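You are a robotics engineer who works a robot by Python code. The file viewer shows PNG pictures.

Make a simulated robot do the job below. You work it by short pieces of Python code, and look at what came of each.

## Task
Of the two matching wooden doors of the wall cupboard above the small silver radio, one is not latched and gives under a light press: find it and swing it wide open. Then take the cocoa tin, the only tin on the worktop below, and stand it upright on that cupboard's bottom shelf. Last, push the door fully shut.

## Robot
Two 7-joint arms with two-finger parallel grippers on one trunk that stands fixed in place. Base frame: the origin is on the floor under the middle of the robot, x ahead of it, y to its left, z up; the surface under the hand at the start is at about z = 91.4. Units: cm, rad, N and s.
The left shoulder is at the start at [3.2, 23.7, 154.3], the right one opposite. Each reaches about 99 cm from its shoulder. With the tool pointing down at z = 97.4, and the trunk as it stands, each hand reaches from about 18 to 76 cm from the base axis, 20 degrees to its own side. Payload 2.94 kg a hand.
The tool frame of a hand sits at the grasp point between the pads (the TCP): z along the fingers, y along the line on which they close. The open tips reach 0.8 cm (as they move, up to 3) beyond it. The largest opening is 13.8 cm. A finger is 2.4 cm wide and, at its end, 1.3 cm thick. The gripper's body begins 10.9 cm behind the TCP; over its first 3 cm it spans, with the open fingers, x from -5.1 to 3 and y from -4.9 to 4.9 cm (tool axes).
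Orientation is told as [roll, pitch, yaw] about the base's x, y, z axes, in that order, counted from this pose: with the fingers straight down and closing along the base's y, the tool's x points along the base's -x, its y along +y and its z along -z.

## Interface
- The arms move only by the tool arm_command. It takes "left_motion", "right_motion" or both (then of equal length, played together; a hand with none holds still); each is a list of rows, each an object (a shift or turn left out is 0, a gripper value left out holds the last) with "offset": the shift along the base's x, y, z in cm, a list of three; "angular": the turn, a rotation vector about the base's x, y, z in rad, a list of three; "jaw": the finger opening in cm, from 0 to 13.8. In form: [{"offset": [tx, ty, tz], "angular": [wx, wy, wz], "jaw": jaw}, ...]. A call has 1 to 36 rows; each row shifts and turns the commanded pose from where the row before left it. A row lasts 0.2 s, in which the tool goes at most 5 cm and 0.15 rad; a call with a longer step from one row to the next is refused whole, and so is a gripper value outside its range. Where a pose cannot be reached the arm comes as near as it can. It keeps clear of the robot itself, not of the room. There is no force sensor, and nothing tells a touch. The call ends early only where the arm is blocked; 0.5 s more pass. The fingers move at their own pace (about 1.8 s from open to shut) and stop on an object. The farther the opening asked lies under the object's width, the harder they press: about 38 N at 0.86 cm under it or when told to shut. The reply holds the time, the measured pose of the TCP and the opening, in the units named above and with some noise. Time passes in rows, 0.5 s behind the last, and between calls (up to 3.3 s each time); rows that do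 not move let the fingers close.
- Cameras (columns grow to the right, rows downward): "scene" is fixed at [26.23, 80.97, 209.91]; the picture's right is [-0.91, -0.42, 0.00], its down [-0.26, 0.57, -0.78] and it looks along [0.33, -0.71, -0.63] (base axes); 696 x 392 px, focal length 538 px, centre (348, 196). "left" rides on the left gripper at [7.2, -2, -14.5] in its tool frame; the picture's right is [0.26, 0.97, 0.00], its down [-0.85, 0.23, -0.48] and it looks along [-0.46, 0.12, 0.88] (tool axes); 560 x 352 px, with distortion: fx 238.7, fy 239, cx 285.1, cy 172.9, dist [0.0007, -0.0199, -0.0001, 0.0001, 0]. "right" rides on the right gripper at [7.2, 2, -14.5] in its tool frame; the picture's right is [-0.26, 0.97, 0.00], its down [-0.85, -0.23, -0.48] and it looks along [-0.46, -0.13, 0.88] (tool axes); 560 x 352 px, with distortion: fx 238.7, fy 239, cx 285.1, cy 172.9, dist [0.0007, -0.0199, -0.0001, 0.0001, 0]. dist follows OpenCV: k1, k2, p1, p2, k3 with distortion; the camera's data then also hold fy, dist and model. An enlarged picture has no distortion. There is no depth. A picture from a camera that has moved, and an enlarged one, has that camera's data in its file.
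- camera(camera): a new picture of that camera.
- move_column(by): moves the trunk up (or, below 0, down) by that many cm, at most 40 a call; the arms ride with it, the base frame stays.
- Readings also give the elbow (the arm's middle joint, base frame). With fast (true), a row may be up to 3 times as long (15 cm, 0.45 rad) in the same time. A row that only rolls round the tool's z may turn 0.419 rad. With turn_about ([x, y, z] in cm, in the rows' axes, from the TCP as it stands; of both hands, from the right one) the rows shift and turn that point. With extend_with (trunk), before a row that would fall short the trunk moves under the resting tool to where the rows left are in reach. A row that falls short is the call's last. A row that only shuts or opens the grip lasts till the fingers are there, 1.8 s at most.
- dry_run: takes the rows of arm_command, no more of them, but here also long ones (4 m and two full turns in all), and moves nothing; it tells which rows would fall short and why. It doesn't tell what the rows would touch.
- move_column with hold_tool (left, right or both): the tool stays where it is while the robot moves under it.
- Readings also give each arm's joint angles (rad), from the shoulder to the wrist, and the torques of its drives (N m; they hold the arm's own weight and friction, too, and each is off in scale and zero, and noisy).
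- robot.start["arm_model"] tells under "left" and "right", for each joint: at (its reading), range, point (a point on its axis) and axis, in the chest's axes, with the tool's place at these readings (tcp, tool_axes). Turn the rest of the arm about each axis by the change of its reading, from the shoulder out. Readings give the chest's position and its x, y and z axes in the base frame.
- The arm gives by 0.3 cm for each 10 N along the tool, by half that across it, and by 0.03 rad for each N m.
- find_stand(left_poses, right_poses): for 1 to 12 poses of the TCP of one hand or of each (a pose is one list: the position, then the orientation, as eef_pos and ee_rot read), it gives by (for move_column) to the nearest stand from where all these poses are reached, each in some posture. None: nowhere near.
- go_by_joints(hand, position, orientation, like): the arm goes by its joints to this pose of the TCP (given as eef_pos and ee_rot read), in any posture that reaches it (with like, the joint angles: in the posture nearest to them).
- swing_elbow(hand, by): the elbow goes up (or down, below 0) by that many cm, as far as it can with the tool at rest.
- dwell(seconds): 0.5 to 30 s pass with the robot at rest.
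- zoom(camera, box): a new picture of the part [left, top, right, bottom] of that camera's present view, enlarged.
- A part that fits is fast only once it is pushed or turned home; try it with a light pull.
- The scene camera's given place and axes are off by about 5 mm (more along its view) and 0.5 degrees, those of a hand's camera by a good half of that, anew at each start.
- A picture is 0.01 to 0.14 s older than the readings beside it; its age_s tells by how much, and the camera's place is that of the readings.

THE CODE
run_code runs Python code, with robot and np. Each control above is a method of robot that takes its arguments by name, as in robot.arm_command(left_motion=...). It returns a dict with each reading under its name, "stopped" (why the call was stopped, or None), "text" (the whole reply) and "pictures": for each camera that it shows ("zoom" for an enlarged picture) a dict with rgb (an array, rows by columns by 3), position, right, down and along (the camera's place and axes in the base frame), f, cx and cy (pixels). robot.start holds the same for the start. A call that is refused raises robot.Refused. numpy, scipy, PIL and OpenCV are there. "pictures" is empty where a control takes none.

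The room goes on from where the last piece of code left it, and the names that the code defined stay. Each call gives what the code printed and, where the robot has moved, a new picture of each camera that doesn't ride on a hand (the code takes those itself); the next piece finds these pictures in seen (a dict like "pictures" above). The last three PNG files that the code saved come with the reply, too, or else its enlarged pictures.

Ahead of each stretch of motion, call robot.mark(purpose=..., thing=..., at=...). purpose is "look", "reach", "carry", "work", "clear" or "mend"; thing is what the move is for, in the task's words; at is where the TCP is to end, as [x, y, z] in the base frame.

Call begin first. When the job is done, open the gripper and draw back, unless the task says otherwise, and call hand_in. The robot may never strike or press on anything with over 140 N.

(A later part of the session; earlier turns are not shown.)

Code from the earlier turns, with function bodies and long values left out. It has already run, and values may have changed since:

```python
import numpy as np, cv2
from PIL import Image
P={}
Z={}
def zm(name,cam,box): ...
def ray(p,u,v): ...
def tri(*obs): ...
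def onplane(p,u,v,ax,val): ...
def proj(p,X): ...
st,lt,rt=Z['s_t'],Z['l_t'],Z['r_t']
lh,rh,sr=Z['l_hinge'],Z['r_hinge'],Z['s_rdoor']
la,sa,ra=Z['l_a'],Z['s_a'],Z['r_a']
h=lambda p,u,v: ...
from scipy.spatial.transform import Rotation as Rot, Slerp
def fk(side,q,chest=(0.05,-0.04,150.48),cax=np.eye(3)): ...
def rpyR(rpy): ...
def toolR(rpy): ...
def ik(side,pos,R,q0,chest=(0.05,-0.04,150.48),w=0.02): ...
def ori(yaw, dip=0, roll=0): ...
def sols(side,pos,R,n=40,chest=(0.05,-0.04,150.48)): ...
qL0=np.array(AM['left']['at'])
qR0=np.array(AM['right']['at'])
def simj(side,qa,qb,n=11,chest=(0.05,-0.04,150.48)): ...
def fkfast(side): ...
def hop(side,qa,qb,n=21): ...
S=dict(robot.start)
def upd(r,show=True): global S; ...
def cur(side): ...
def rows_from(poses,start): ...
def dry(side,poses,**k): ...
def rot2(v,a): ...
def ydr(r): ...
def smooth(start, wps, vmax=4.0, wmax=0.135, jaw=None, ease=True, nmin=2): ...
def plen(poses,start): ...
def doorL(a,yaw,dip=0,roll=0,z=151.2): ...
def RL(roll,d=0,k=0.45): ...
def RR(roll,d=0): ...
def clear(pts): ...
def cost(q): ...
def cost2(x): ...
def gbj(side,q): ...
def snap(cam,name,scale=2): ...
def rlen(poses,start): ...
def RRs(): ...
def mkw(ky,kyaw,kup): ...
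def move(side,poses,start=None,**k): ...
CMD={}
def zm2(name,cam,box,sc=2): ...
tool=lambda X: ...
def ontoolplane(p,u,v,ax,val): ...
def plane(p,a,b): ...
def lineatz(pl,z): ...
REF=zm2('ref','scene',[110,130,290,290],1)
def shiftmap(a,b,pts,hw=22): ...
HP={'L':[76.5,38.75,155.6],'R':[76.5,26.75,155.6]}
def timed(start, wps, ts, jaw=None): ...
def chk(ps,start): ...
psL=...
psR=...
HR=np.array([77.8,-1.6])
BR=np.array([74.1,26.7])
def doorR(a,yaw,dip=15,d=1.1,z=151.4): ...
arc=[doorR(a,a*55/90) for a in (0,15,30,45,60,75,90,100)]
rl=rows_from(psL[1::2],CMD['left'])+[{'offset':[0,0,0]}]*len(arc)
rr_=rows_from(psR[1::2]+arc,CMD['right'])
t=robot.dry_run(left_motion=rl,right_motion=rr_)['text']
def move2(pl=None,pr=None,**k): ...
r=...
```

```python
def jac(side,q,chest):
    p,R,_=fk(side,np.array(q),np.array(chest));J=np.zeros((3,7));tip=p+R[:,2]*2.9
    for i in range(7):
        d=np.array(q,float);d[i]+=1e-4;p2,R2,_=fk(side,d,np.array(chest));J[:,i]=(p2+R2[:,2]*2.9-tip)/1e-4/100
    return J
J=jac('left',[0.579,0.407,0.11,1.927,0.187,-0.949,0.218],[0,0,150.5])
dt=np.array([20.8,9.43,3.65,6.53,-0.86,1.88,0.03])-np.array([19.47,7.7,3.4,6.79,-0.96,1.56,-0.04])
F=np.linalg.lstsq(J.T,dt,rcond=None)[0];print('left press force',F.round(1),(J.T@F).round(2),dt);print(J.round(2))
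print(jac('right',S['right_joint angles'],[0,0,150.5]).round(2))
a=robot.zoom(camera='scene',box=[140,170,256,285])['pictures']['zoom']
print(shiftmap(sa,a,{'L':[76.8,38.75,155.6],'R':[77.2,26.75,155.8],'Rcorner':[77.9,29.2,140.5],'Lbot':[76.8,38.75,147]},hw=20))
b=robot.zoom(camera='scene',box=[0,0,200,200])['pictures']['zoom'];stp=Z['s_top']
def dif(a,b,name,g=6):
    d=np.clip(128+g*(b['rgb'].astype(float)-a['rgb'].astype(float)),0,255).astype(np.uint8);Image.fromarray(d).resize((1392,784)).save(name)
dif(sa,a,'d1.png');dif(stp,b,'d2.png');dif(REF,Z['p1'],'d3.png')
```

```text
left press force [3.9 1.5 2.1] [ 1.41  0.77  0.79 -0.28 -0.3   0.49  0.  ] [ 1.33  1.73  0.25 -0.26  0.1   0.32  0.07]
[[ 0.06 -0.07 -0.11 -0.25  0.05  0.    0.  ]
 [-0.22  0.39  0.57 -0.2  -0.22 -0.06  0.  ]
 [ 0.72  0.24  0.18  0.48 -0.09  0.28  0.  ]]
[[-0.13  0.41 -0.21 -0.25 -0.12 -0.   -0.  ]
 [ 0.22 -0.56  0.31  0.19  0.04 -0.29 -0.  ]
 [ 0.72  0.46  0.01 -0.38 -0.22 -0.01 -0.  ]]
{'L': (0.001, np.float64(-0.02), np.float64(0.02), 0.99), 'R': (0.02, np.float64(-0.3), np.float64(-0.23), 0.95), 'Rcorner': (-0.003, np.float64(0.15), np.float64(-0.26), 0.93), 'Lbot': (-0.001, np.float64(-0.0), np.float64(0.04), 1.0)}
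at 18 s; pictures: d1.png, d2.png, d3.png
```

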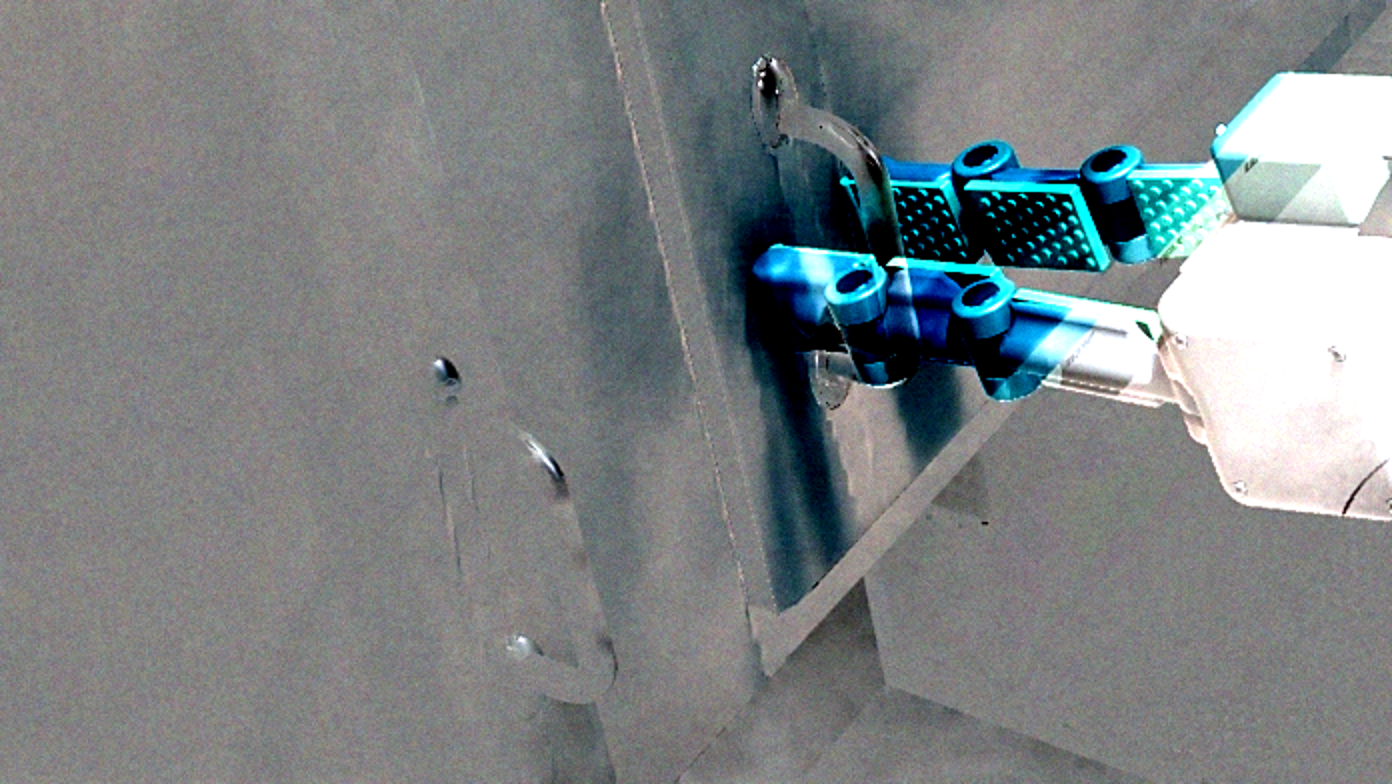

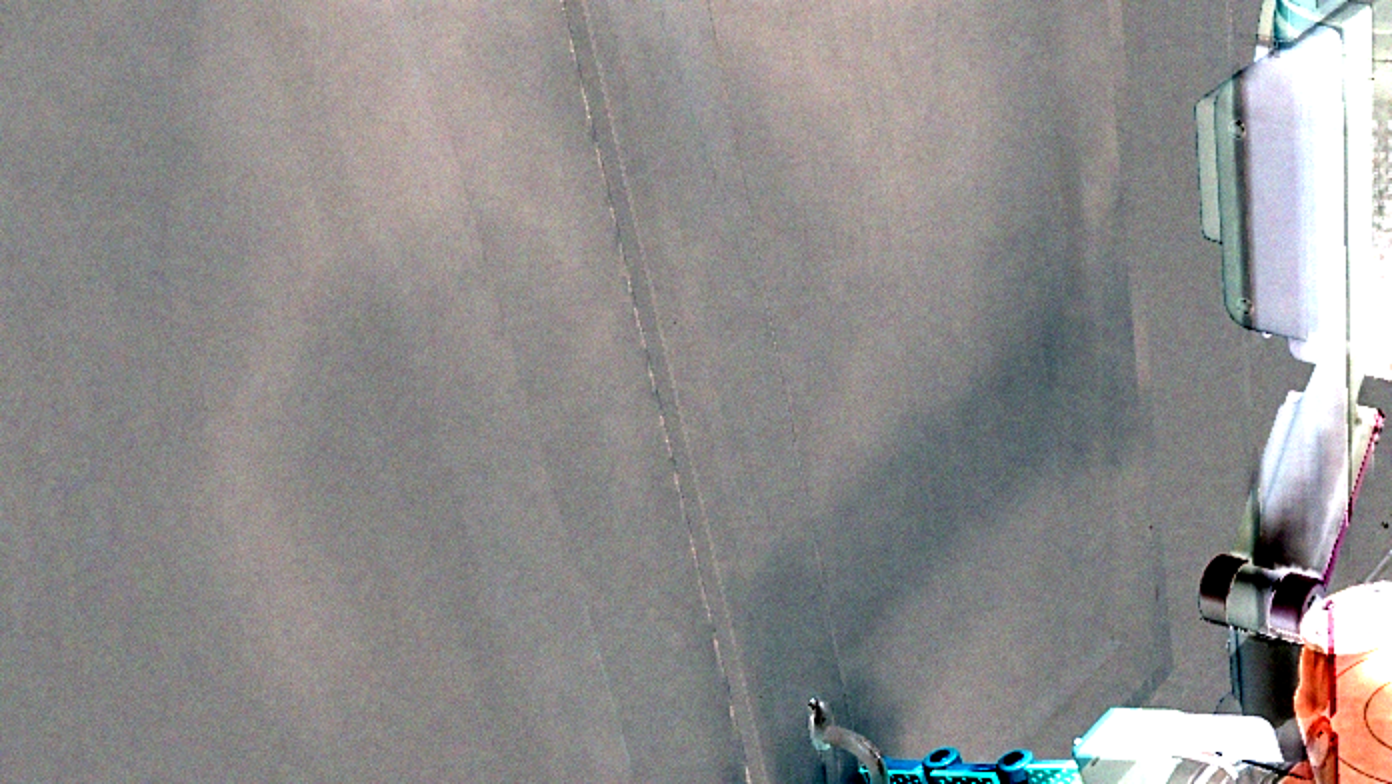

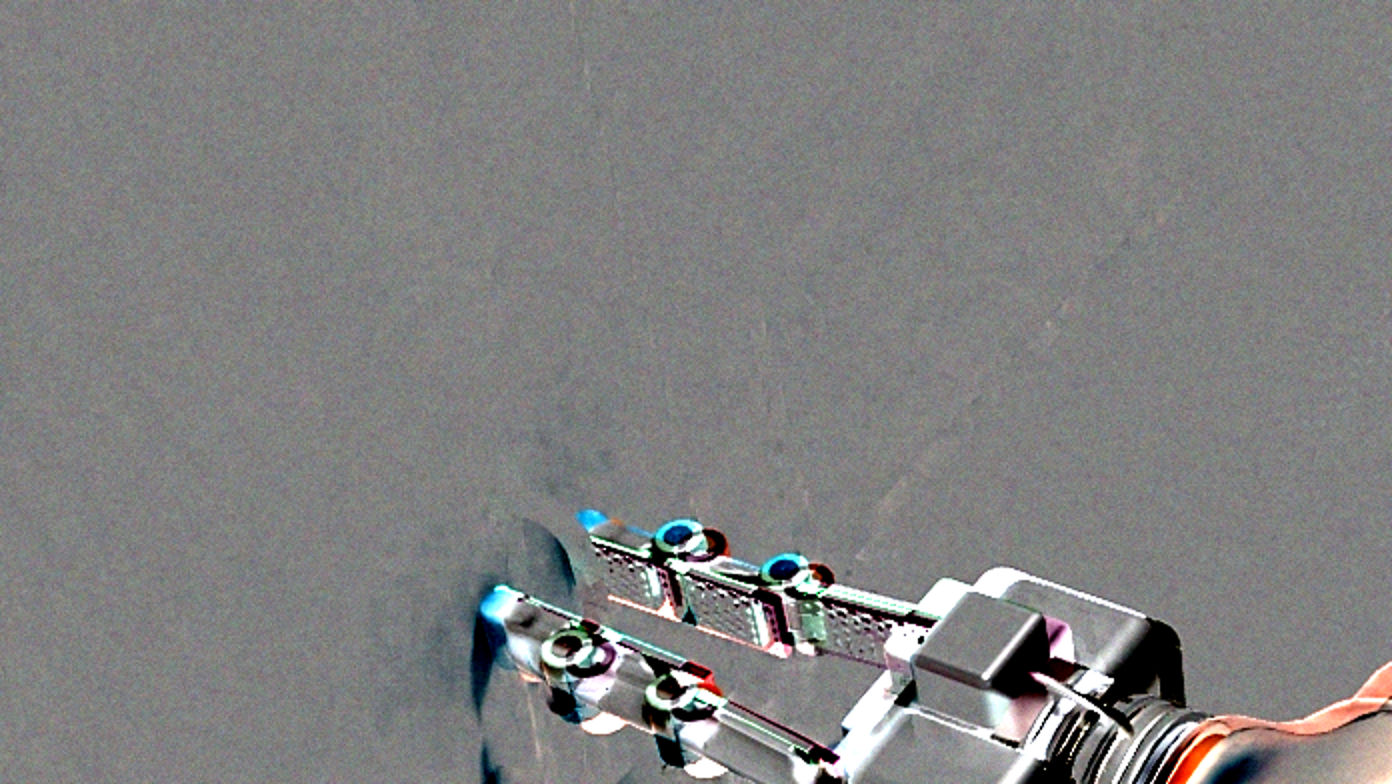

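```python
q2=np.array([0.562,0.407,0.113,1.96,0.187,-0.962,0.222]);q3=np.array([0.579,0.407,0.11,1.927,0.187,-0.949,0.218])
print('left fk before/after',fk('left',q2)[0].round(2),fk('left',q3)[0].round(2))
print('left fk now',fk('left',np.array(S['left_joint angles']))[0].round(2),'right fk now',fk('right',np.array(S['right_joint angles']))[0].round(2),'right start',fk('right',qR0)[0].round(2),'left start',fk('left',qL0)[0].round(2))
print(S['chest axes'])
print('gripper shift in scene',shiftmap(REF,Z['p1'],{'knuckle':[72.3,41.2,152.4],'knuckle2':[68.5,41.2,152.4],'body':[60,41,156]},hw=14))
# gravity fit
data=[('left',qL0,[16.11,0.94,-6.83,-5.63,0.93,-0.05,-0.07]),('right',qR0,[21.04,5.34,5.68,-3.8,1.36,0.12,-0.07]),
('left',[0.454,0.173,0.26,2.094,-0.124,-0.773,0.321],[16.84,6.01,0.1,7.14,-0.73,1.35,0.19]),('left',q2,[19.47,7.7,3.4,6.79,-0.96,1.56,-0.04]),
('left',S['left_joint angles'],[10.1,-3.35,-0.33,10.98,-1.21,1.31,-0.01])]
def greg(side,q):
    def hts(q):
        p,R,pts=fk(side,q);return np.array([pts[1][2],pts[3][2],pts[4][2],pts[5][2],p[2]])/100*9.81
    q=np.array(q,float);return np.array([(hts(q+1e-4*np.eye(7)[i])-hts(q))/1e-4 for i in range(7)])
A=np.vstack([greg(s_,q) for s_,q,t in data]);bb=np.concatenate([t for s_,q,t in data])
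m=np.linalg.lstsq(A,bb,rcond=None)[0];print(m.round(2));print((bb-A@m).reshape(-1,7).round(2))
for sd,q,t in (('left',q3,[20.8,9.43,3.65,6.53,-0.86,1.88,0.03]),('right',S['right_joint angles'],S['right_joint torques'])):
    d=np.array(t)-greg(sd,q)@m;J=jac(sd,q,[0,0,150.5]);print(sd,d.round(2),np.linalg.lstsq(J.T,d,rcond=None)[0].round(1))
```

```text
left fk before/after [ 73.66  38.76 151.19] [ 74.62  38.81 151.15]
left fk now [ 63.13  17.29 103.86] right fk now [ 74.44  26.55 151.5 ] right start [ 42.98  -3.9  166.84] left start [ 45.46  37.27 175.3 ]
[[1.0, 0.0, -0.0002], [0.0, 1.0, 0.0], [0.0002, 0.0, 1.0]]
gripper shift in scene {'knuckle': (0.905, np.float64(-11.8), np.float64(-5.17), 0.95), 'knuckle2': (0.897, np.float64(-12.02), np.float64(-5.47), 0.94), 'body': (0.853, np.float64(-12.67), np.float64(-5.5), 0.98)}
[23.17 -1.08  4.43  0.65  0.52]
[[-0.54 -0.04 -1.28 -0.59  0.25 -0.05 -0.07]
 [ 1.    0.15 -1.25  0.83  0.66  0.12 -0.07]
 [-0.64  0.18 -0.29 -0.25 -0.21  0.1   0.19]
 [-0.42  0.34  0.08 -0.35 -0.31  0.29 -0.04]
 [-0.27 -1.23 -0.15  0.92 -0.44  0.09 -0.01]]
left [ 0.52  2.    0.33 -0.72 -0.21  0.61  0.03] [3.8 2.2 1.5]
right [ 0.82  4.28 -2.15  0.13 -0.55 -0.36 -0.06] [ 2.3 -2.8  1.8]
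at 18 s; pictures: none, as the robot has not moved
```

```python
robot.mark(purpose='work',thing='right cupboard door (light press)',at=[75.25,26.7,151.4])
r=move2(pr=[[np.array([x,26.7,151.4]),ori(0,15),None] for x in (75.1,75.25)])
print(fk('right',np.array(S['right_joint angles']))[0].round(2))
print(shiftmap(REF,zm2('p3','scene',[110,130,290,290],1),HP))
print('gripper',shiftmap(Z['p2'],Z['p3'],{'knuckle':[72.3,29.2,153],'body':[61,29,159]},hw=14))
d=np.array(S['right_joint torques'])-greg('right',S['right_joint angles'])@m;print(d.round(2),np.linalg.lstsq(jac('right',S['right_joint angles'],[0,0,150.5]).T,d,rcond=None)[0].round(1))
```

```text
stopped None t 18.7
left [62.9, 17.19, 103.85] [0.003, -1.22, -0.21] 11.95 q [-0.024, -0.012, -0.234, 1.663, -0.061, -0.422, 0.045] el [3.92, 23.96, 113.02]
right [74.21, 26.65, 151.26] [-0.009, -1.307, 0.01] 2.62 q [2.161, -0.093, -1.834, 0.66, -2.032, 1.028, -1.602] el [32.02, -2.22, 165.65]
chest [-0.28, -0.15, 150.43]
right aim [ 75.25  26.7  151.4 ] err [-1.04 -0.05 -0.14] ang err [-0.002  0.002  0.001] tq [23.3, 20.51, 0.15, -9.08, -2.34, -0.9, -0.13]
[ 74.57  26.64 151.38]
{'L': (0.001, np.float64(-0.01), np.float64(0.0), 0.99), 'R': (0.014, np.float64(-0.18), np.float64(-0.01), 0.98)}
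gripper {'knuckle': (0.01, np.float64(-0.16), np.float64(0.06), 0.99), 'body': (-0.079, np.float64(1.23), np.float64(-0.01), 1.0)}
[ 0.42  6.56 -2.78 -1.77 -1.44 -0.86 -0.13] [10.1 -0.7  2.2]
at 19 s; pictures: scene, p3.png
```

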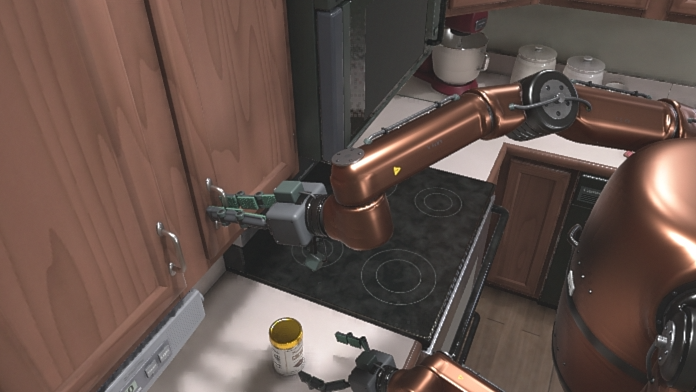

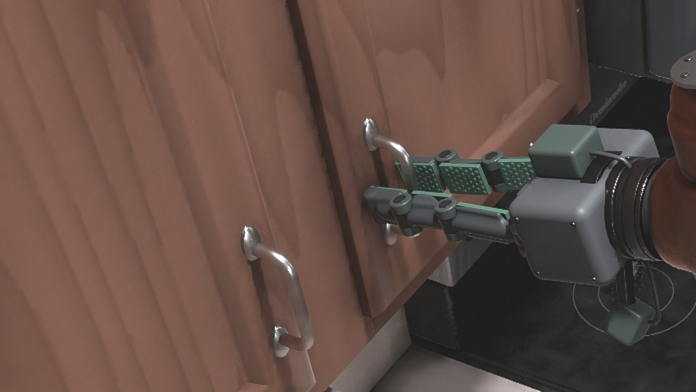

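```python
zm2('r3h','right',[0,140,100,215]);zm2('r3b','right',[225,75,360,230]);zm2('s3b','scene',[185,165,265,240]);
```

```text
at 19 s; pictures: r3h.png, r3b.png, s3b.png
```

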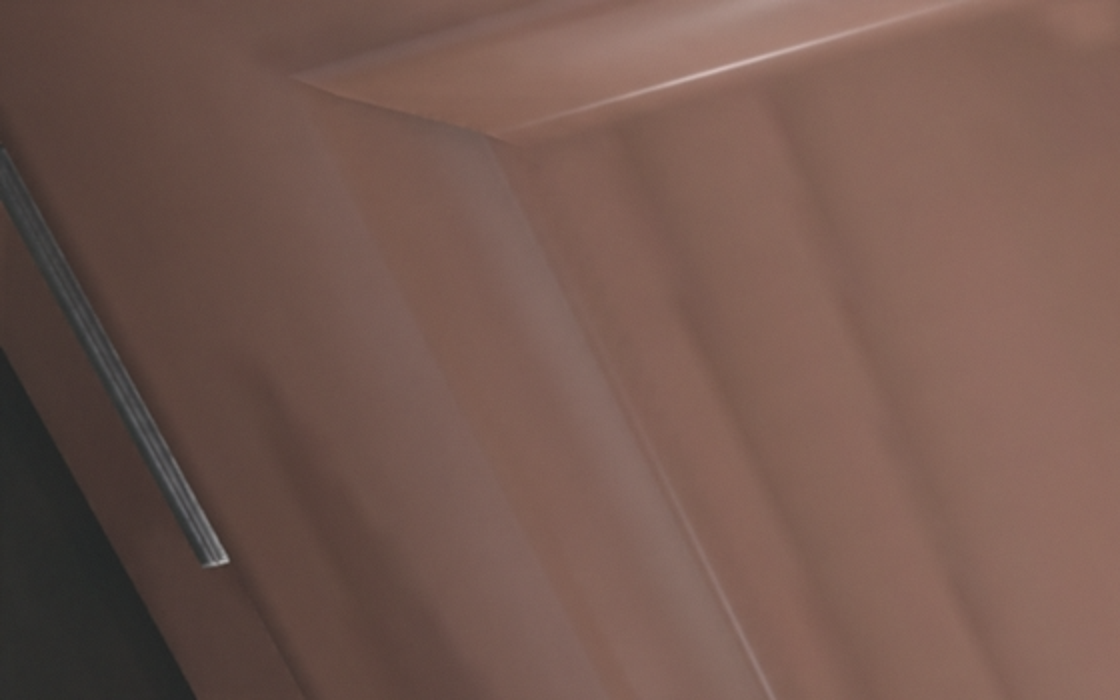

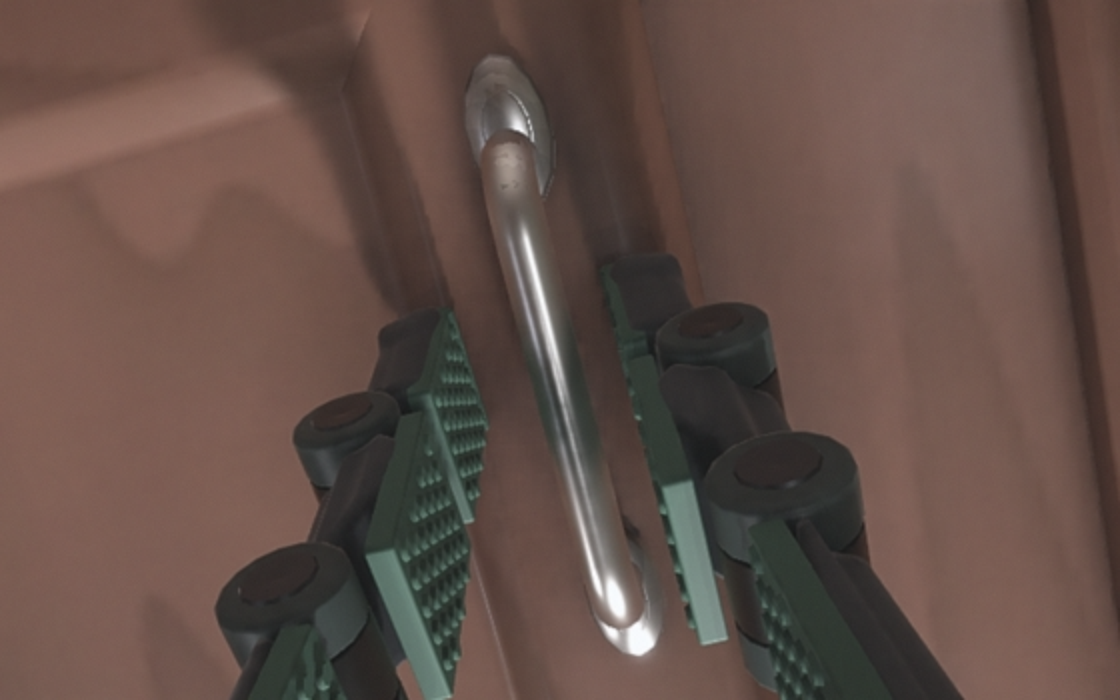

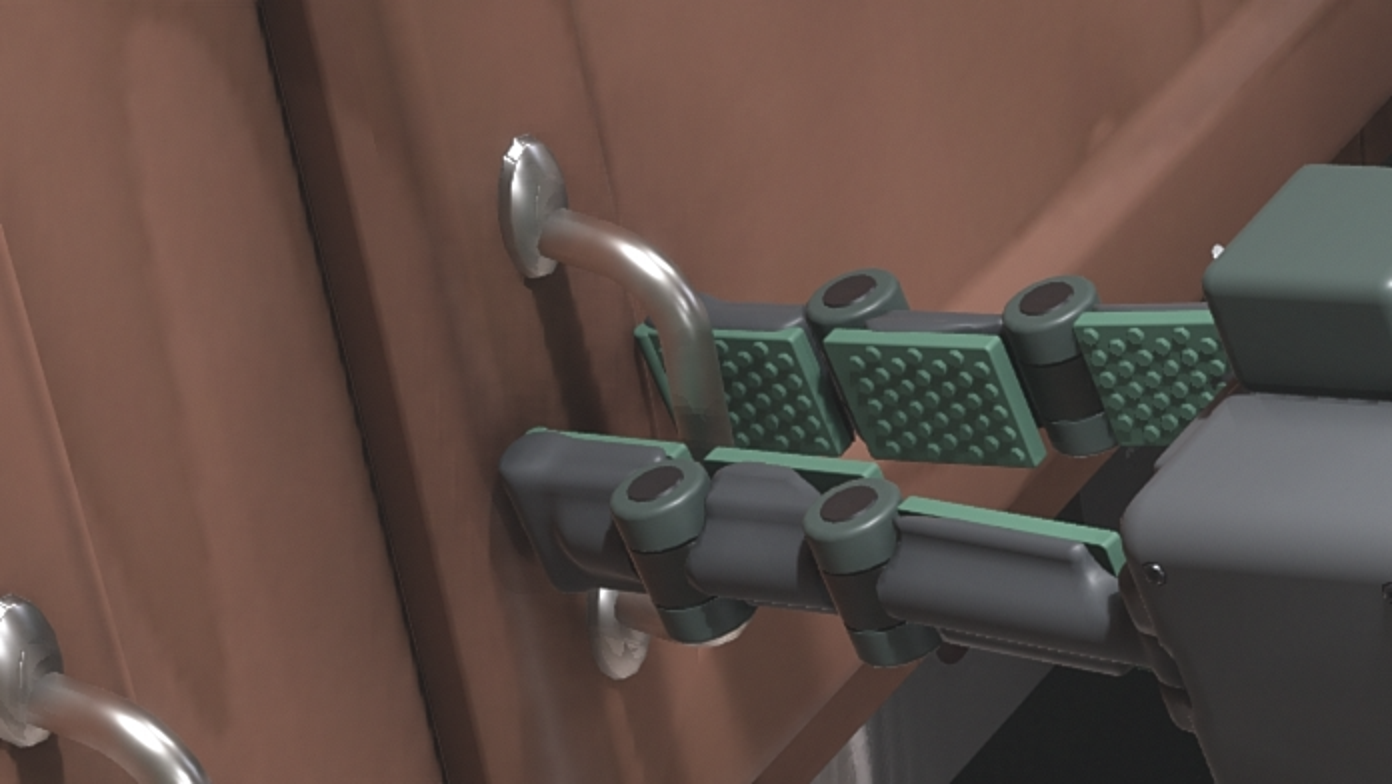

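```python
r3h,r3b,s3b=Z['r3h'],Z['r3b'],Z['s3b']
print('hinge',tri((r3h,215,566),(rh,217,264)),onplane(r3h,215,566,0,78.1))
print('panel corner',tri((r3h,290,77),(rh,281,178)))
print('bar',lineatz([plane(r3b,(525,250),(598,550)),plane(s3b,(692,350),(705,430))],151), 'top tip',tri((r3b,641,656),h(ra,573,597)))
print('bar on x=74.2',onplane(r3b,561,400,0,74.2))
print('bar dia',55/r3b['f']*np.dot(np.array([74.2,26.7,151])-r3b['position'],r3b['along']))
robot.mark(purpose='reach',thing='right door handle',at=[73.1,26.7,151.4])
ps=[[np.array([x,26.7,151.4]),ori(0,15),j] for x,j in ((74.5,2.6),(73.7,2.0),(73.1,1.2),(73.1,0.45),(73.1,0.45))]
r=move2(pr=ps)
print(shiftmap(REF,zm2('p4','scene',[110,130,290,290],1),HP))
d=np.array(S['right_joint torques'])-greg('right',S['right_joint angles'])@m;print(d.round(2))
zm2('r4b','right',[225,75,360,230]);zm2('s4b','scene',[185,165,265,240]);
```

```text
hinge (array([ 78.65,  -1.64, 148.84]), [0.01, 0.01]) [ 78.1   -0.8  148.82]
panel corner (array([ 77.73,   3.39, 144.4 ]), [0.02, 0.02])
bar [73.66 27.36] top tip (array([ 77.65,  27.22, 156.81]), [0.09, 0.09])
bar on x=74.2 [ 74.2   27.31 151.03]
bar dia 0.8194427869460412
stopped None t 20.3
left [63.0, 17.37, 103.7] [0.001, -1.219, -0.205] 11.95 q [-0.024, -0.012, -0.234, 1.663, -0.061, -0.422, 0.045] el [3.92, 23.96, 113.02]
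right [72.96, 26.93, 151.24] [-0.006, -1.308, 0.011] 0.79 q [2.194, -0.068, -1.84, 0.752, -2.039, 1.054, -1.541] el [31.74, -2.69, 167.28]
chest [0.13, 0.22, 150.42]
right aim [ 73.1  26.7 151.4] err [-0.14  0.23 -0.16] ang err [-0.002  0.001  0.005] tq [23.93, 19.04, 1.0, -6.27, -0.84, 1.11, -0.01]
{'L': (-0.001, np.float64(0.02), np.float64(0.0), 0.99), 'R': (-0.303, np.float64(3.74), np.float64(0.97), 0.97)}
[ 1.58  4.85 -2.24  1.19  0.1   1.07 -0.01]
at 20 s; pictures: scene, p4.png, r4b.png, s4b.png
```

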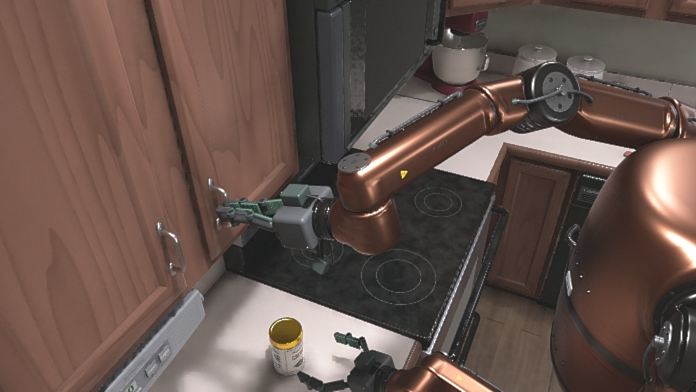

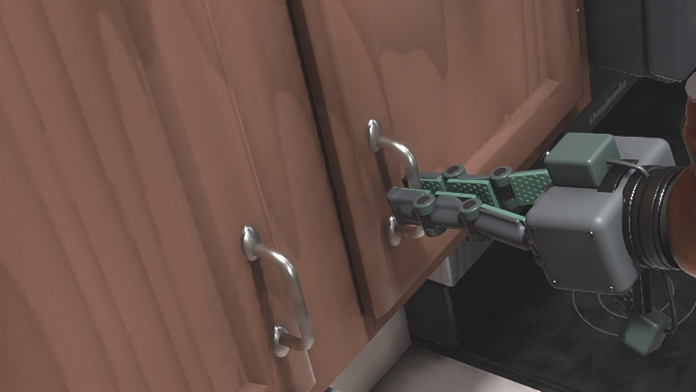

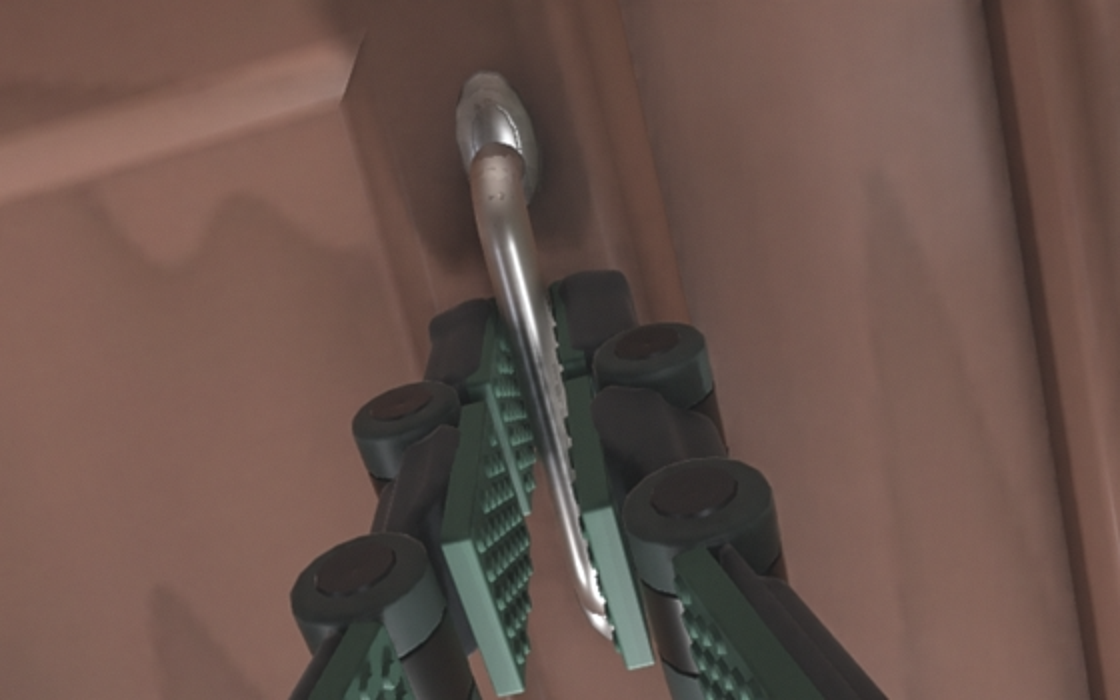

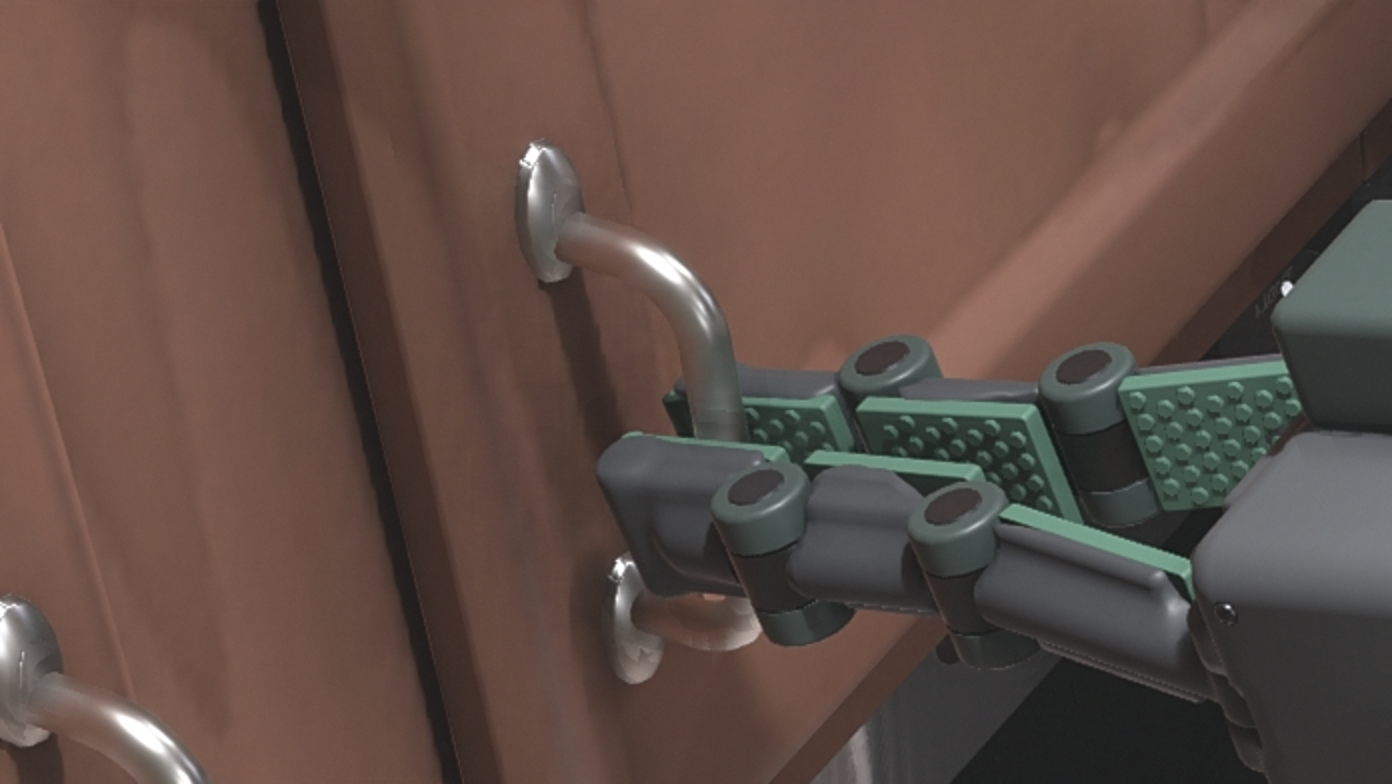

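```python
HR=np.array([78.5,-1.8]);BR=np.array([74.1,27.0])
def doorR(a,yaw=None,dip=15,d=0.7,z=151.4):
    if yaw is None: yaw=a*55/90
    b=HR+rot2(BR-HR,a);t=b-rot2([d,0],yaw);return [np.array([t[0],t[1],z]),ori(yaw,dip),None]
angs=[1.6,3.5,6.5,10.5,15.5,21,26.5,32,37.5,43,48.5,53.5,57.5,60]
ps=[doorR(a) for a in angs];print(chk(ps,CMD['right']))
robot.mark(purpose='work',thing='right cupboard door (swing open)',at=doorR(88)[0].round(1).tolist())
r=move2(pr=ps)
d=np.array(S['right_joint torques'])-greg('right',S['right_joint angles'])@m;print(d.round(2),np.linalg.lstsq(jac('right',S['right_joint angles'],[0,0,150.5]).T,d,rcond=None)[0].round(1))
zm2('r5b','right',[180,40,400,260]);zm2('s5','scene',[170,40,460,260]);
```

```text
(np.float64(2.81), np.float64(0.059), 14)
stopped None t 23.7
left [62.95, 17.33, 103.74] [0.001, -1.219, -0.207] 11.95 q [-0.024, -0.012, -0.234, 1.663, -0.061, -0.422, 0.045] el [3.92, 23.96, 113.02]
right [50.59, 8.34, 151.26] [0.004, -1.312, 0.636] 0.79 q [2.417, 0.806, -1.895, 2.323, -2.683, 0.908, -0.932] el [26.89, -31.29, 182.5]
chest [0.03, 0.15, 150.49]
right aim [ 50.8    8.37 151.4 ] err [-0.21 -0.03 -0.14] ang err [ 0.003 -0.002 -0.   ] tq [18.53, 7.44, 4.32, -6.3, -1.33, 1.97, -0.08]
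[ 2.45  1.49 -1.8  -0.29 -0.42  1.22 -0.08] [-1.9 -5.4  3.6]
at 24 s; pictures: scene, r5b.png, s5.png
```

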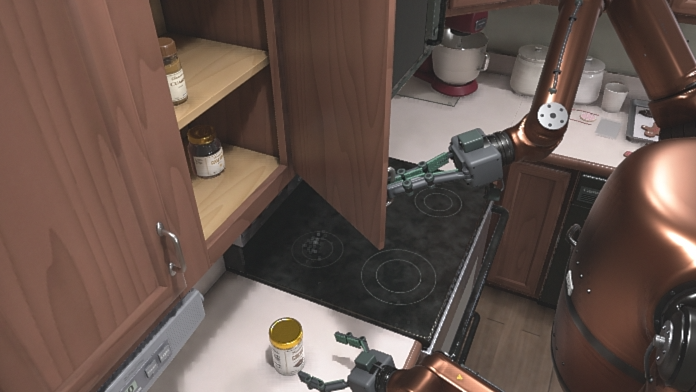

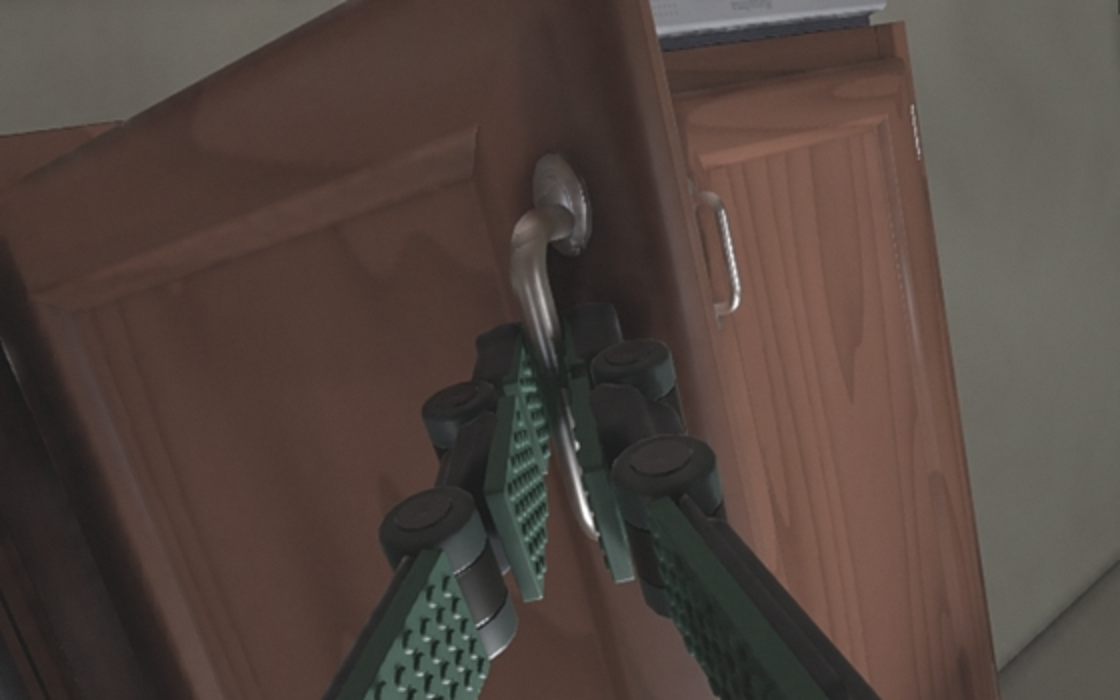

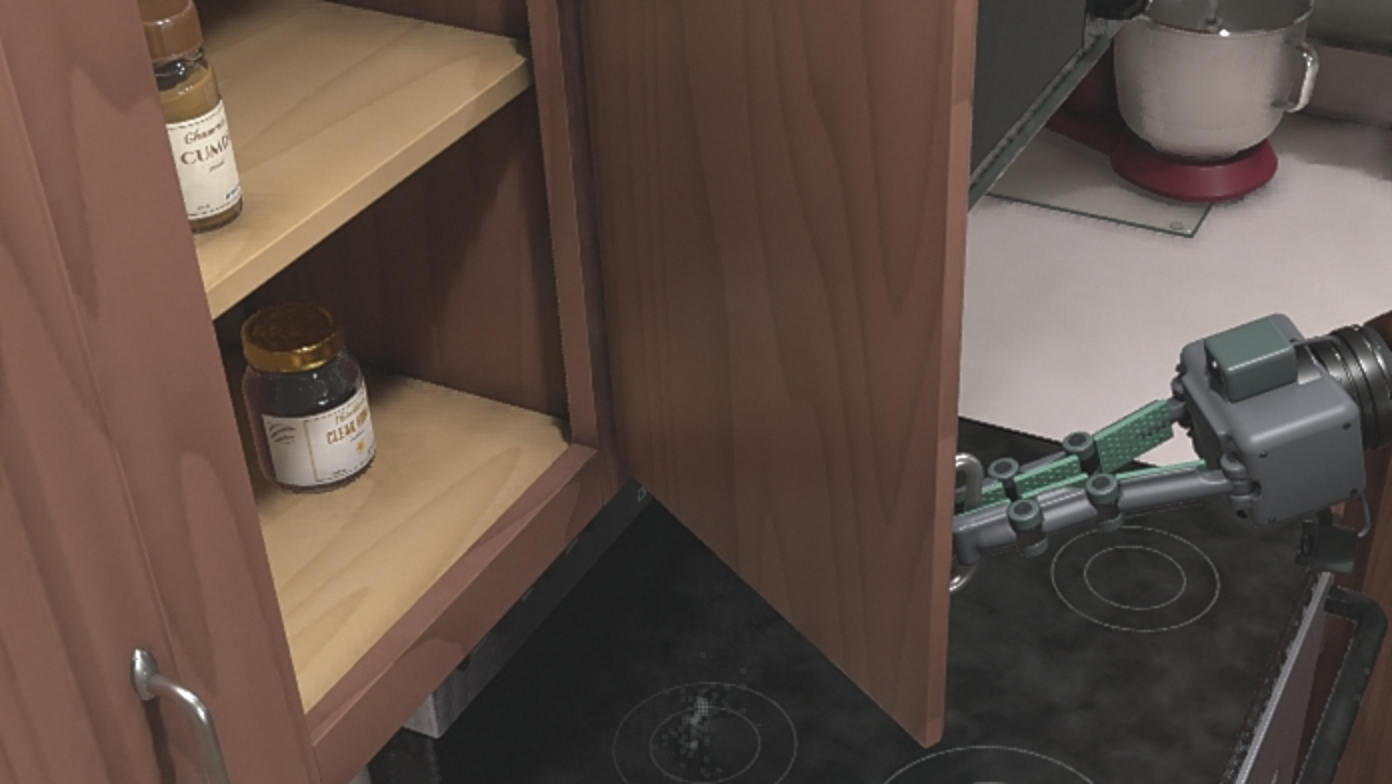

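```python
for yf,dp in ((55,15),(68,15),(78,15),(85,15)):
    ps=[doorR(a,36.67+(a-60)/28*(yf-36.67),dp) for a in (62,66,71,76,81,85,88,92)]
    print(yf,chk(ps,CMD['right']),robot.dry_run(right_motion=rows_from(ps,CMD['right']))['text'][:200])
s5=Z['s5']
print('door free lower corner',onplane(s5,926,748,2,140.5),onplane(s5,943,738,2,140.5))
print('rail top front corners',onplane(s5,596,450,0,79.0),onplane(s5,311,750,0,79.0))
print('upper shelf front top edge',onplane(s5,525,60,0,81),onplane(s5,207,292,0,81),'bottom',onplane(s5,529,88,0,81))
print('microwave', onplane(P['scene'],323,163,1,-5))
```

```text
55 (np.float64(2.57), np.float64(0.057), 8) every row is in reach
68 (np.float64(2.58), np.float64(0.098), 8) every row is in reach
78 (np.float64(2.59), np.float64(0.129), 8) every row is in reach
85 (np.float64(2.59), np.float64(0.151), 8) every row is in reach
door free lower corner [ 50.95  14.4  140.5 ] [ 50.44  13.35 140.5 ]
rail top front corners [ 79.    -0.4  141.24] [ 79.    28.41 141.17]
upper shelf front top edge [ 81.    0.1 166.5] [ 81.    26.36 166.45] bottom [ 81.    -0.01 164.85]
microwave [ 72.46  -5.   141.08]
at 24 s; pictures: scene
```

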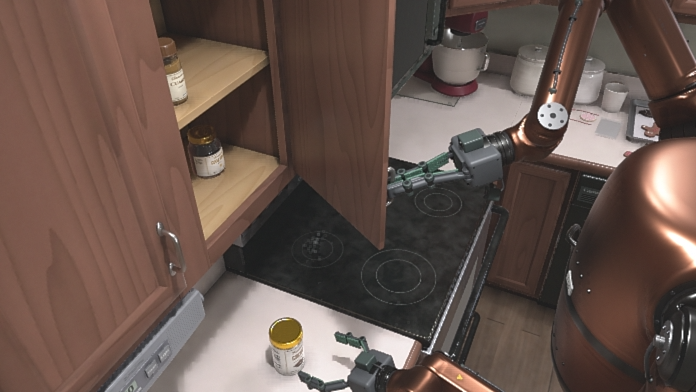

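```python
yawf=lambda a:36.67+(a-60)/28*(70-36.67)
ps=[doorR(a,yawf(a)) for a in (62,65.5,70,74.5,78.5,82,84.7,86.7,88)]
robot.mark(purpose='work',thing='right cupboard door (swing open)',at=ps[-1][0].round(1).tolist())
r=move2(pr=ps)
def force(side):
    q=S[side+'_joint angles'];d=np.array(S[side+'_joint torques'])-greg(side,q)@m
    print(side,'res',d.round(2),'F',np.linalg.lstsq(jac(side,q,[0,0,150.5]).T,d,rcond=None)[0].round(1),'fk',fk(side,np.array(q))[0].round(2))
force('right')
snap('right','r6');zm2('s6','scene',[170,40,460,260]);
```

```text
stopped None t 26.1
left [62.97, 17.32, 103.67] [0.002, -1.219, -0.207] 11.95 q [-0.024, -0.012, -0.234, 1.663, -0.061, -0.422, 0.045] el [3.92, 23.96, 113.02]
right [49.21, -6.03, 151.26] [0.002, -1.304, 1.219] 0.79 q [2.133, 1.478, -1.937, 2.192, -2.848, -0.258, -1.499] el [18.72, -53.48, 171.3]
chest [0.06, -0.0, 150.41]
right aim [ 49.32  -5.85 151.4 ] err [-0.11 -0.18 -0.14] ang err [-0.005  0.002 -0.001] tq [20.22, -0.34, 9.86, -4.37, 0.93, 0.47, 0.01]
right res [ 2.67 -0.51  0.8  -0.02  0.71  0.38  0.01] F [0.5 2.9 2.6] fk [ 49.13  -5.95 151.43]
at 26 s; pictures: scene, r6.png, s6.png
```

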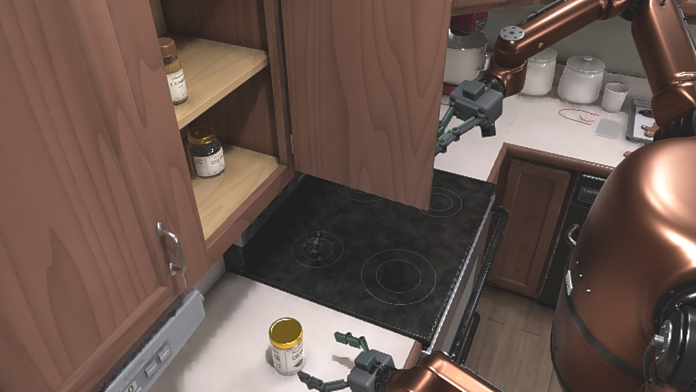

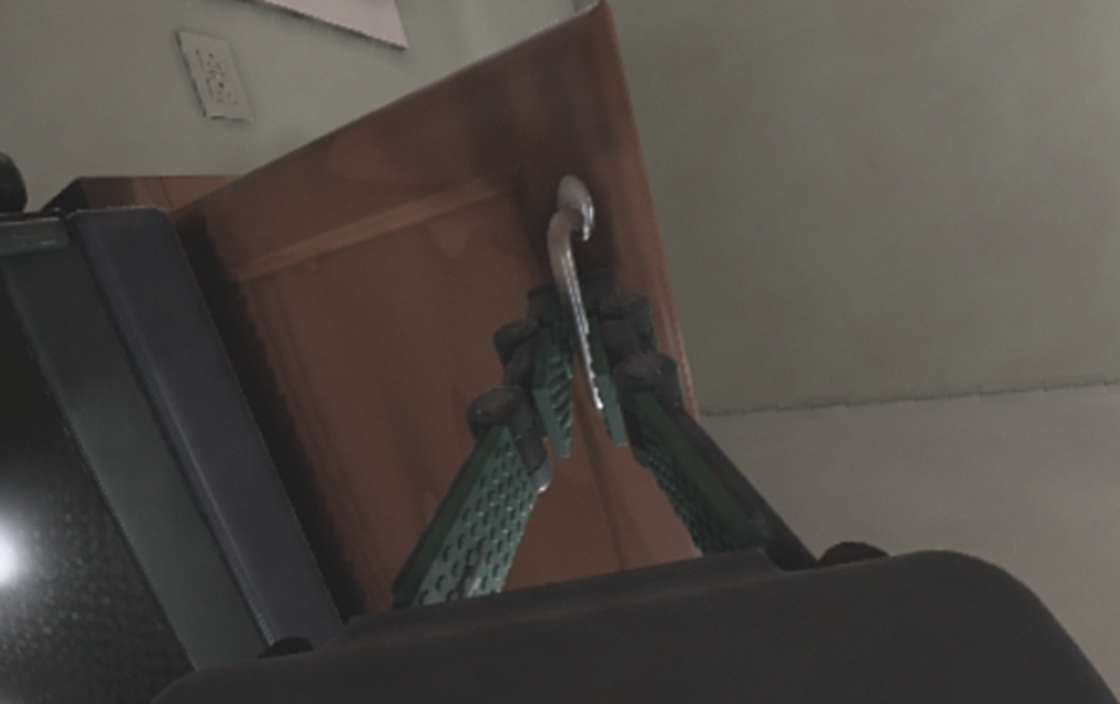

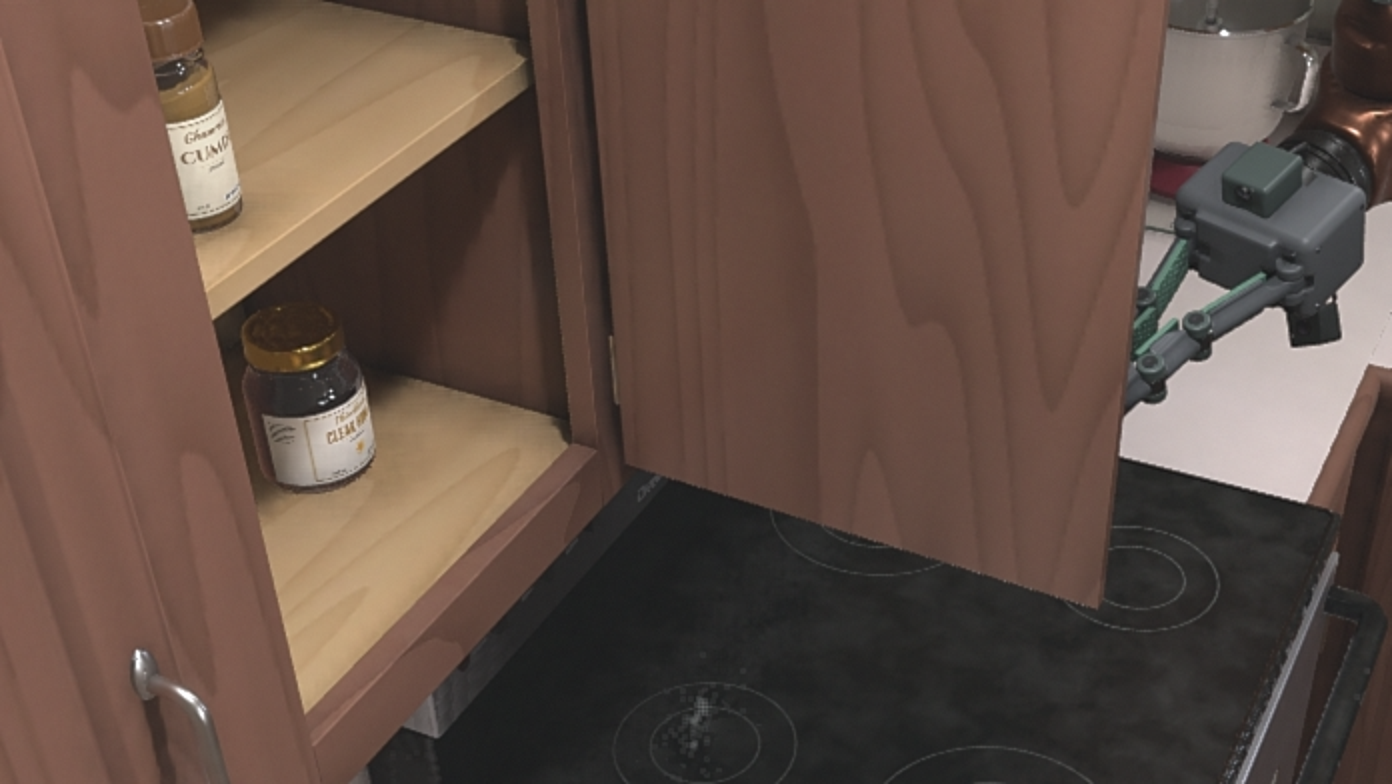

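```python
s6=Z['s6']
a_,b_=onplane(s6,625,464,2,140.6),onplane(s6,1099,607,2,140.6);print(a_,b_,'door angle',np.degrees(np.arctan2(-(b_-a_)[0],(b_-a_)[1])))
zm2('l6','left',[215,10,365,180]);zm2('s6j','scene',[175,105,295,245]);
```

```text
[ 77.13  -0.63 140.6 ] [ 46.43   0.04 140.6 ] door angle 88.74976940191665
at 26 s; pictures: l6.png, s6j.png
```

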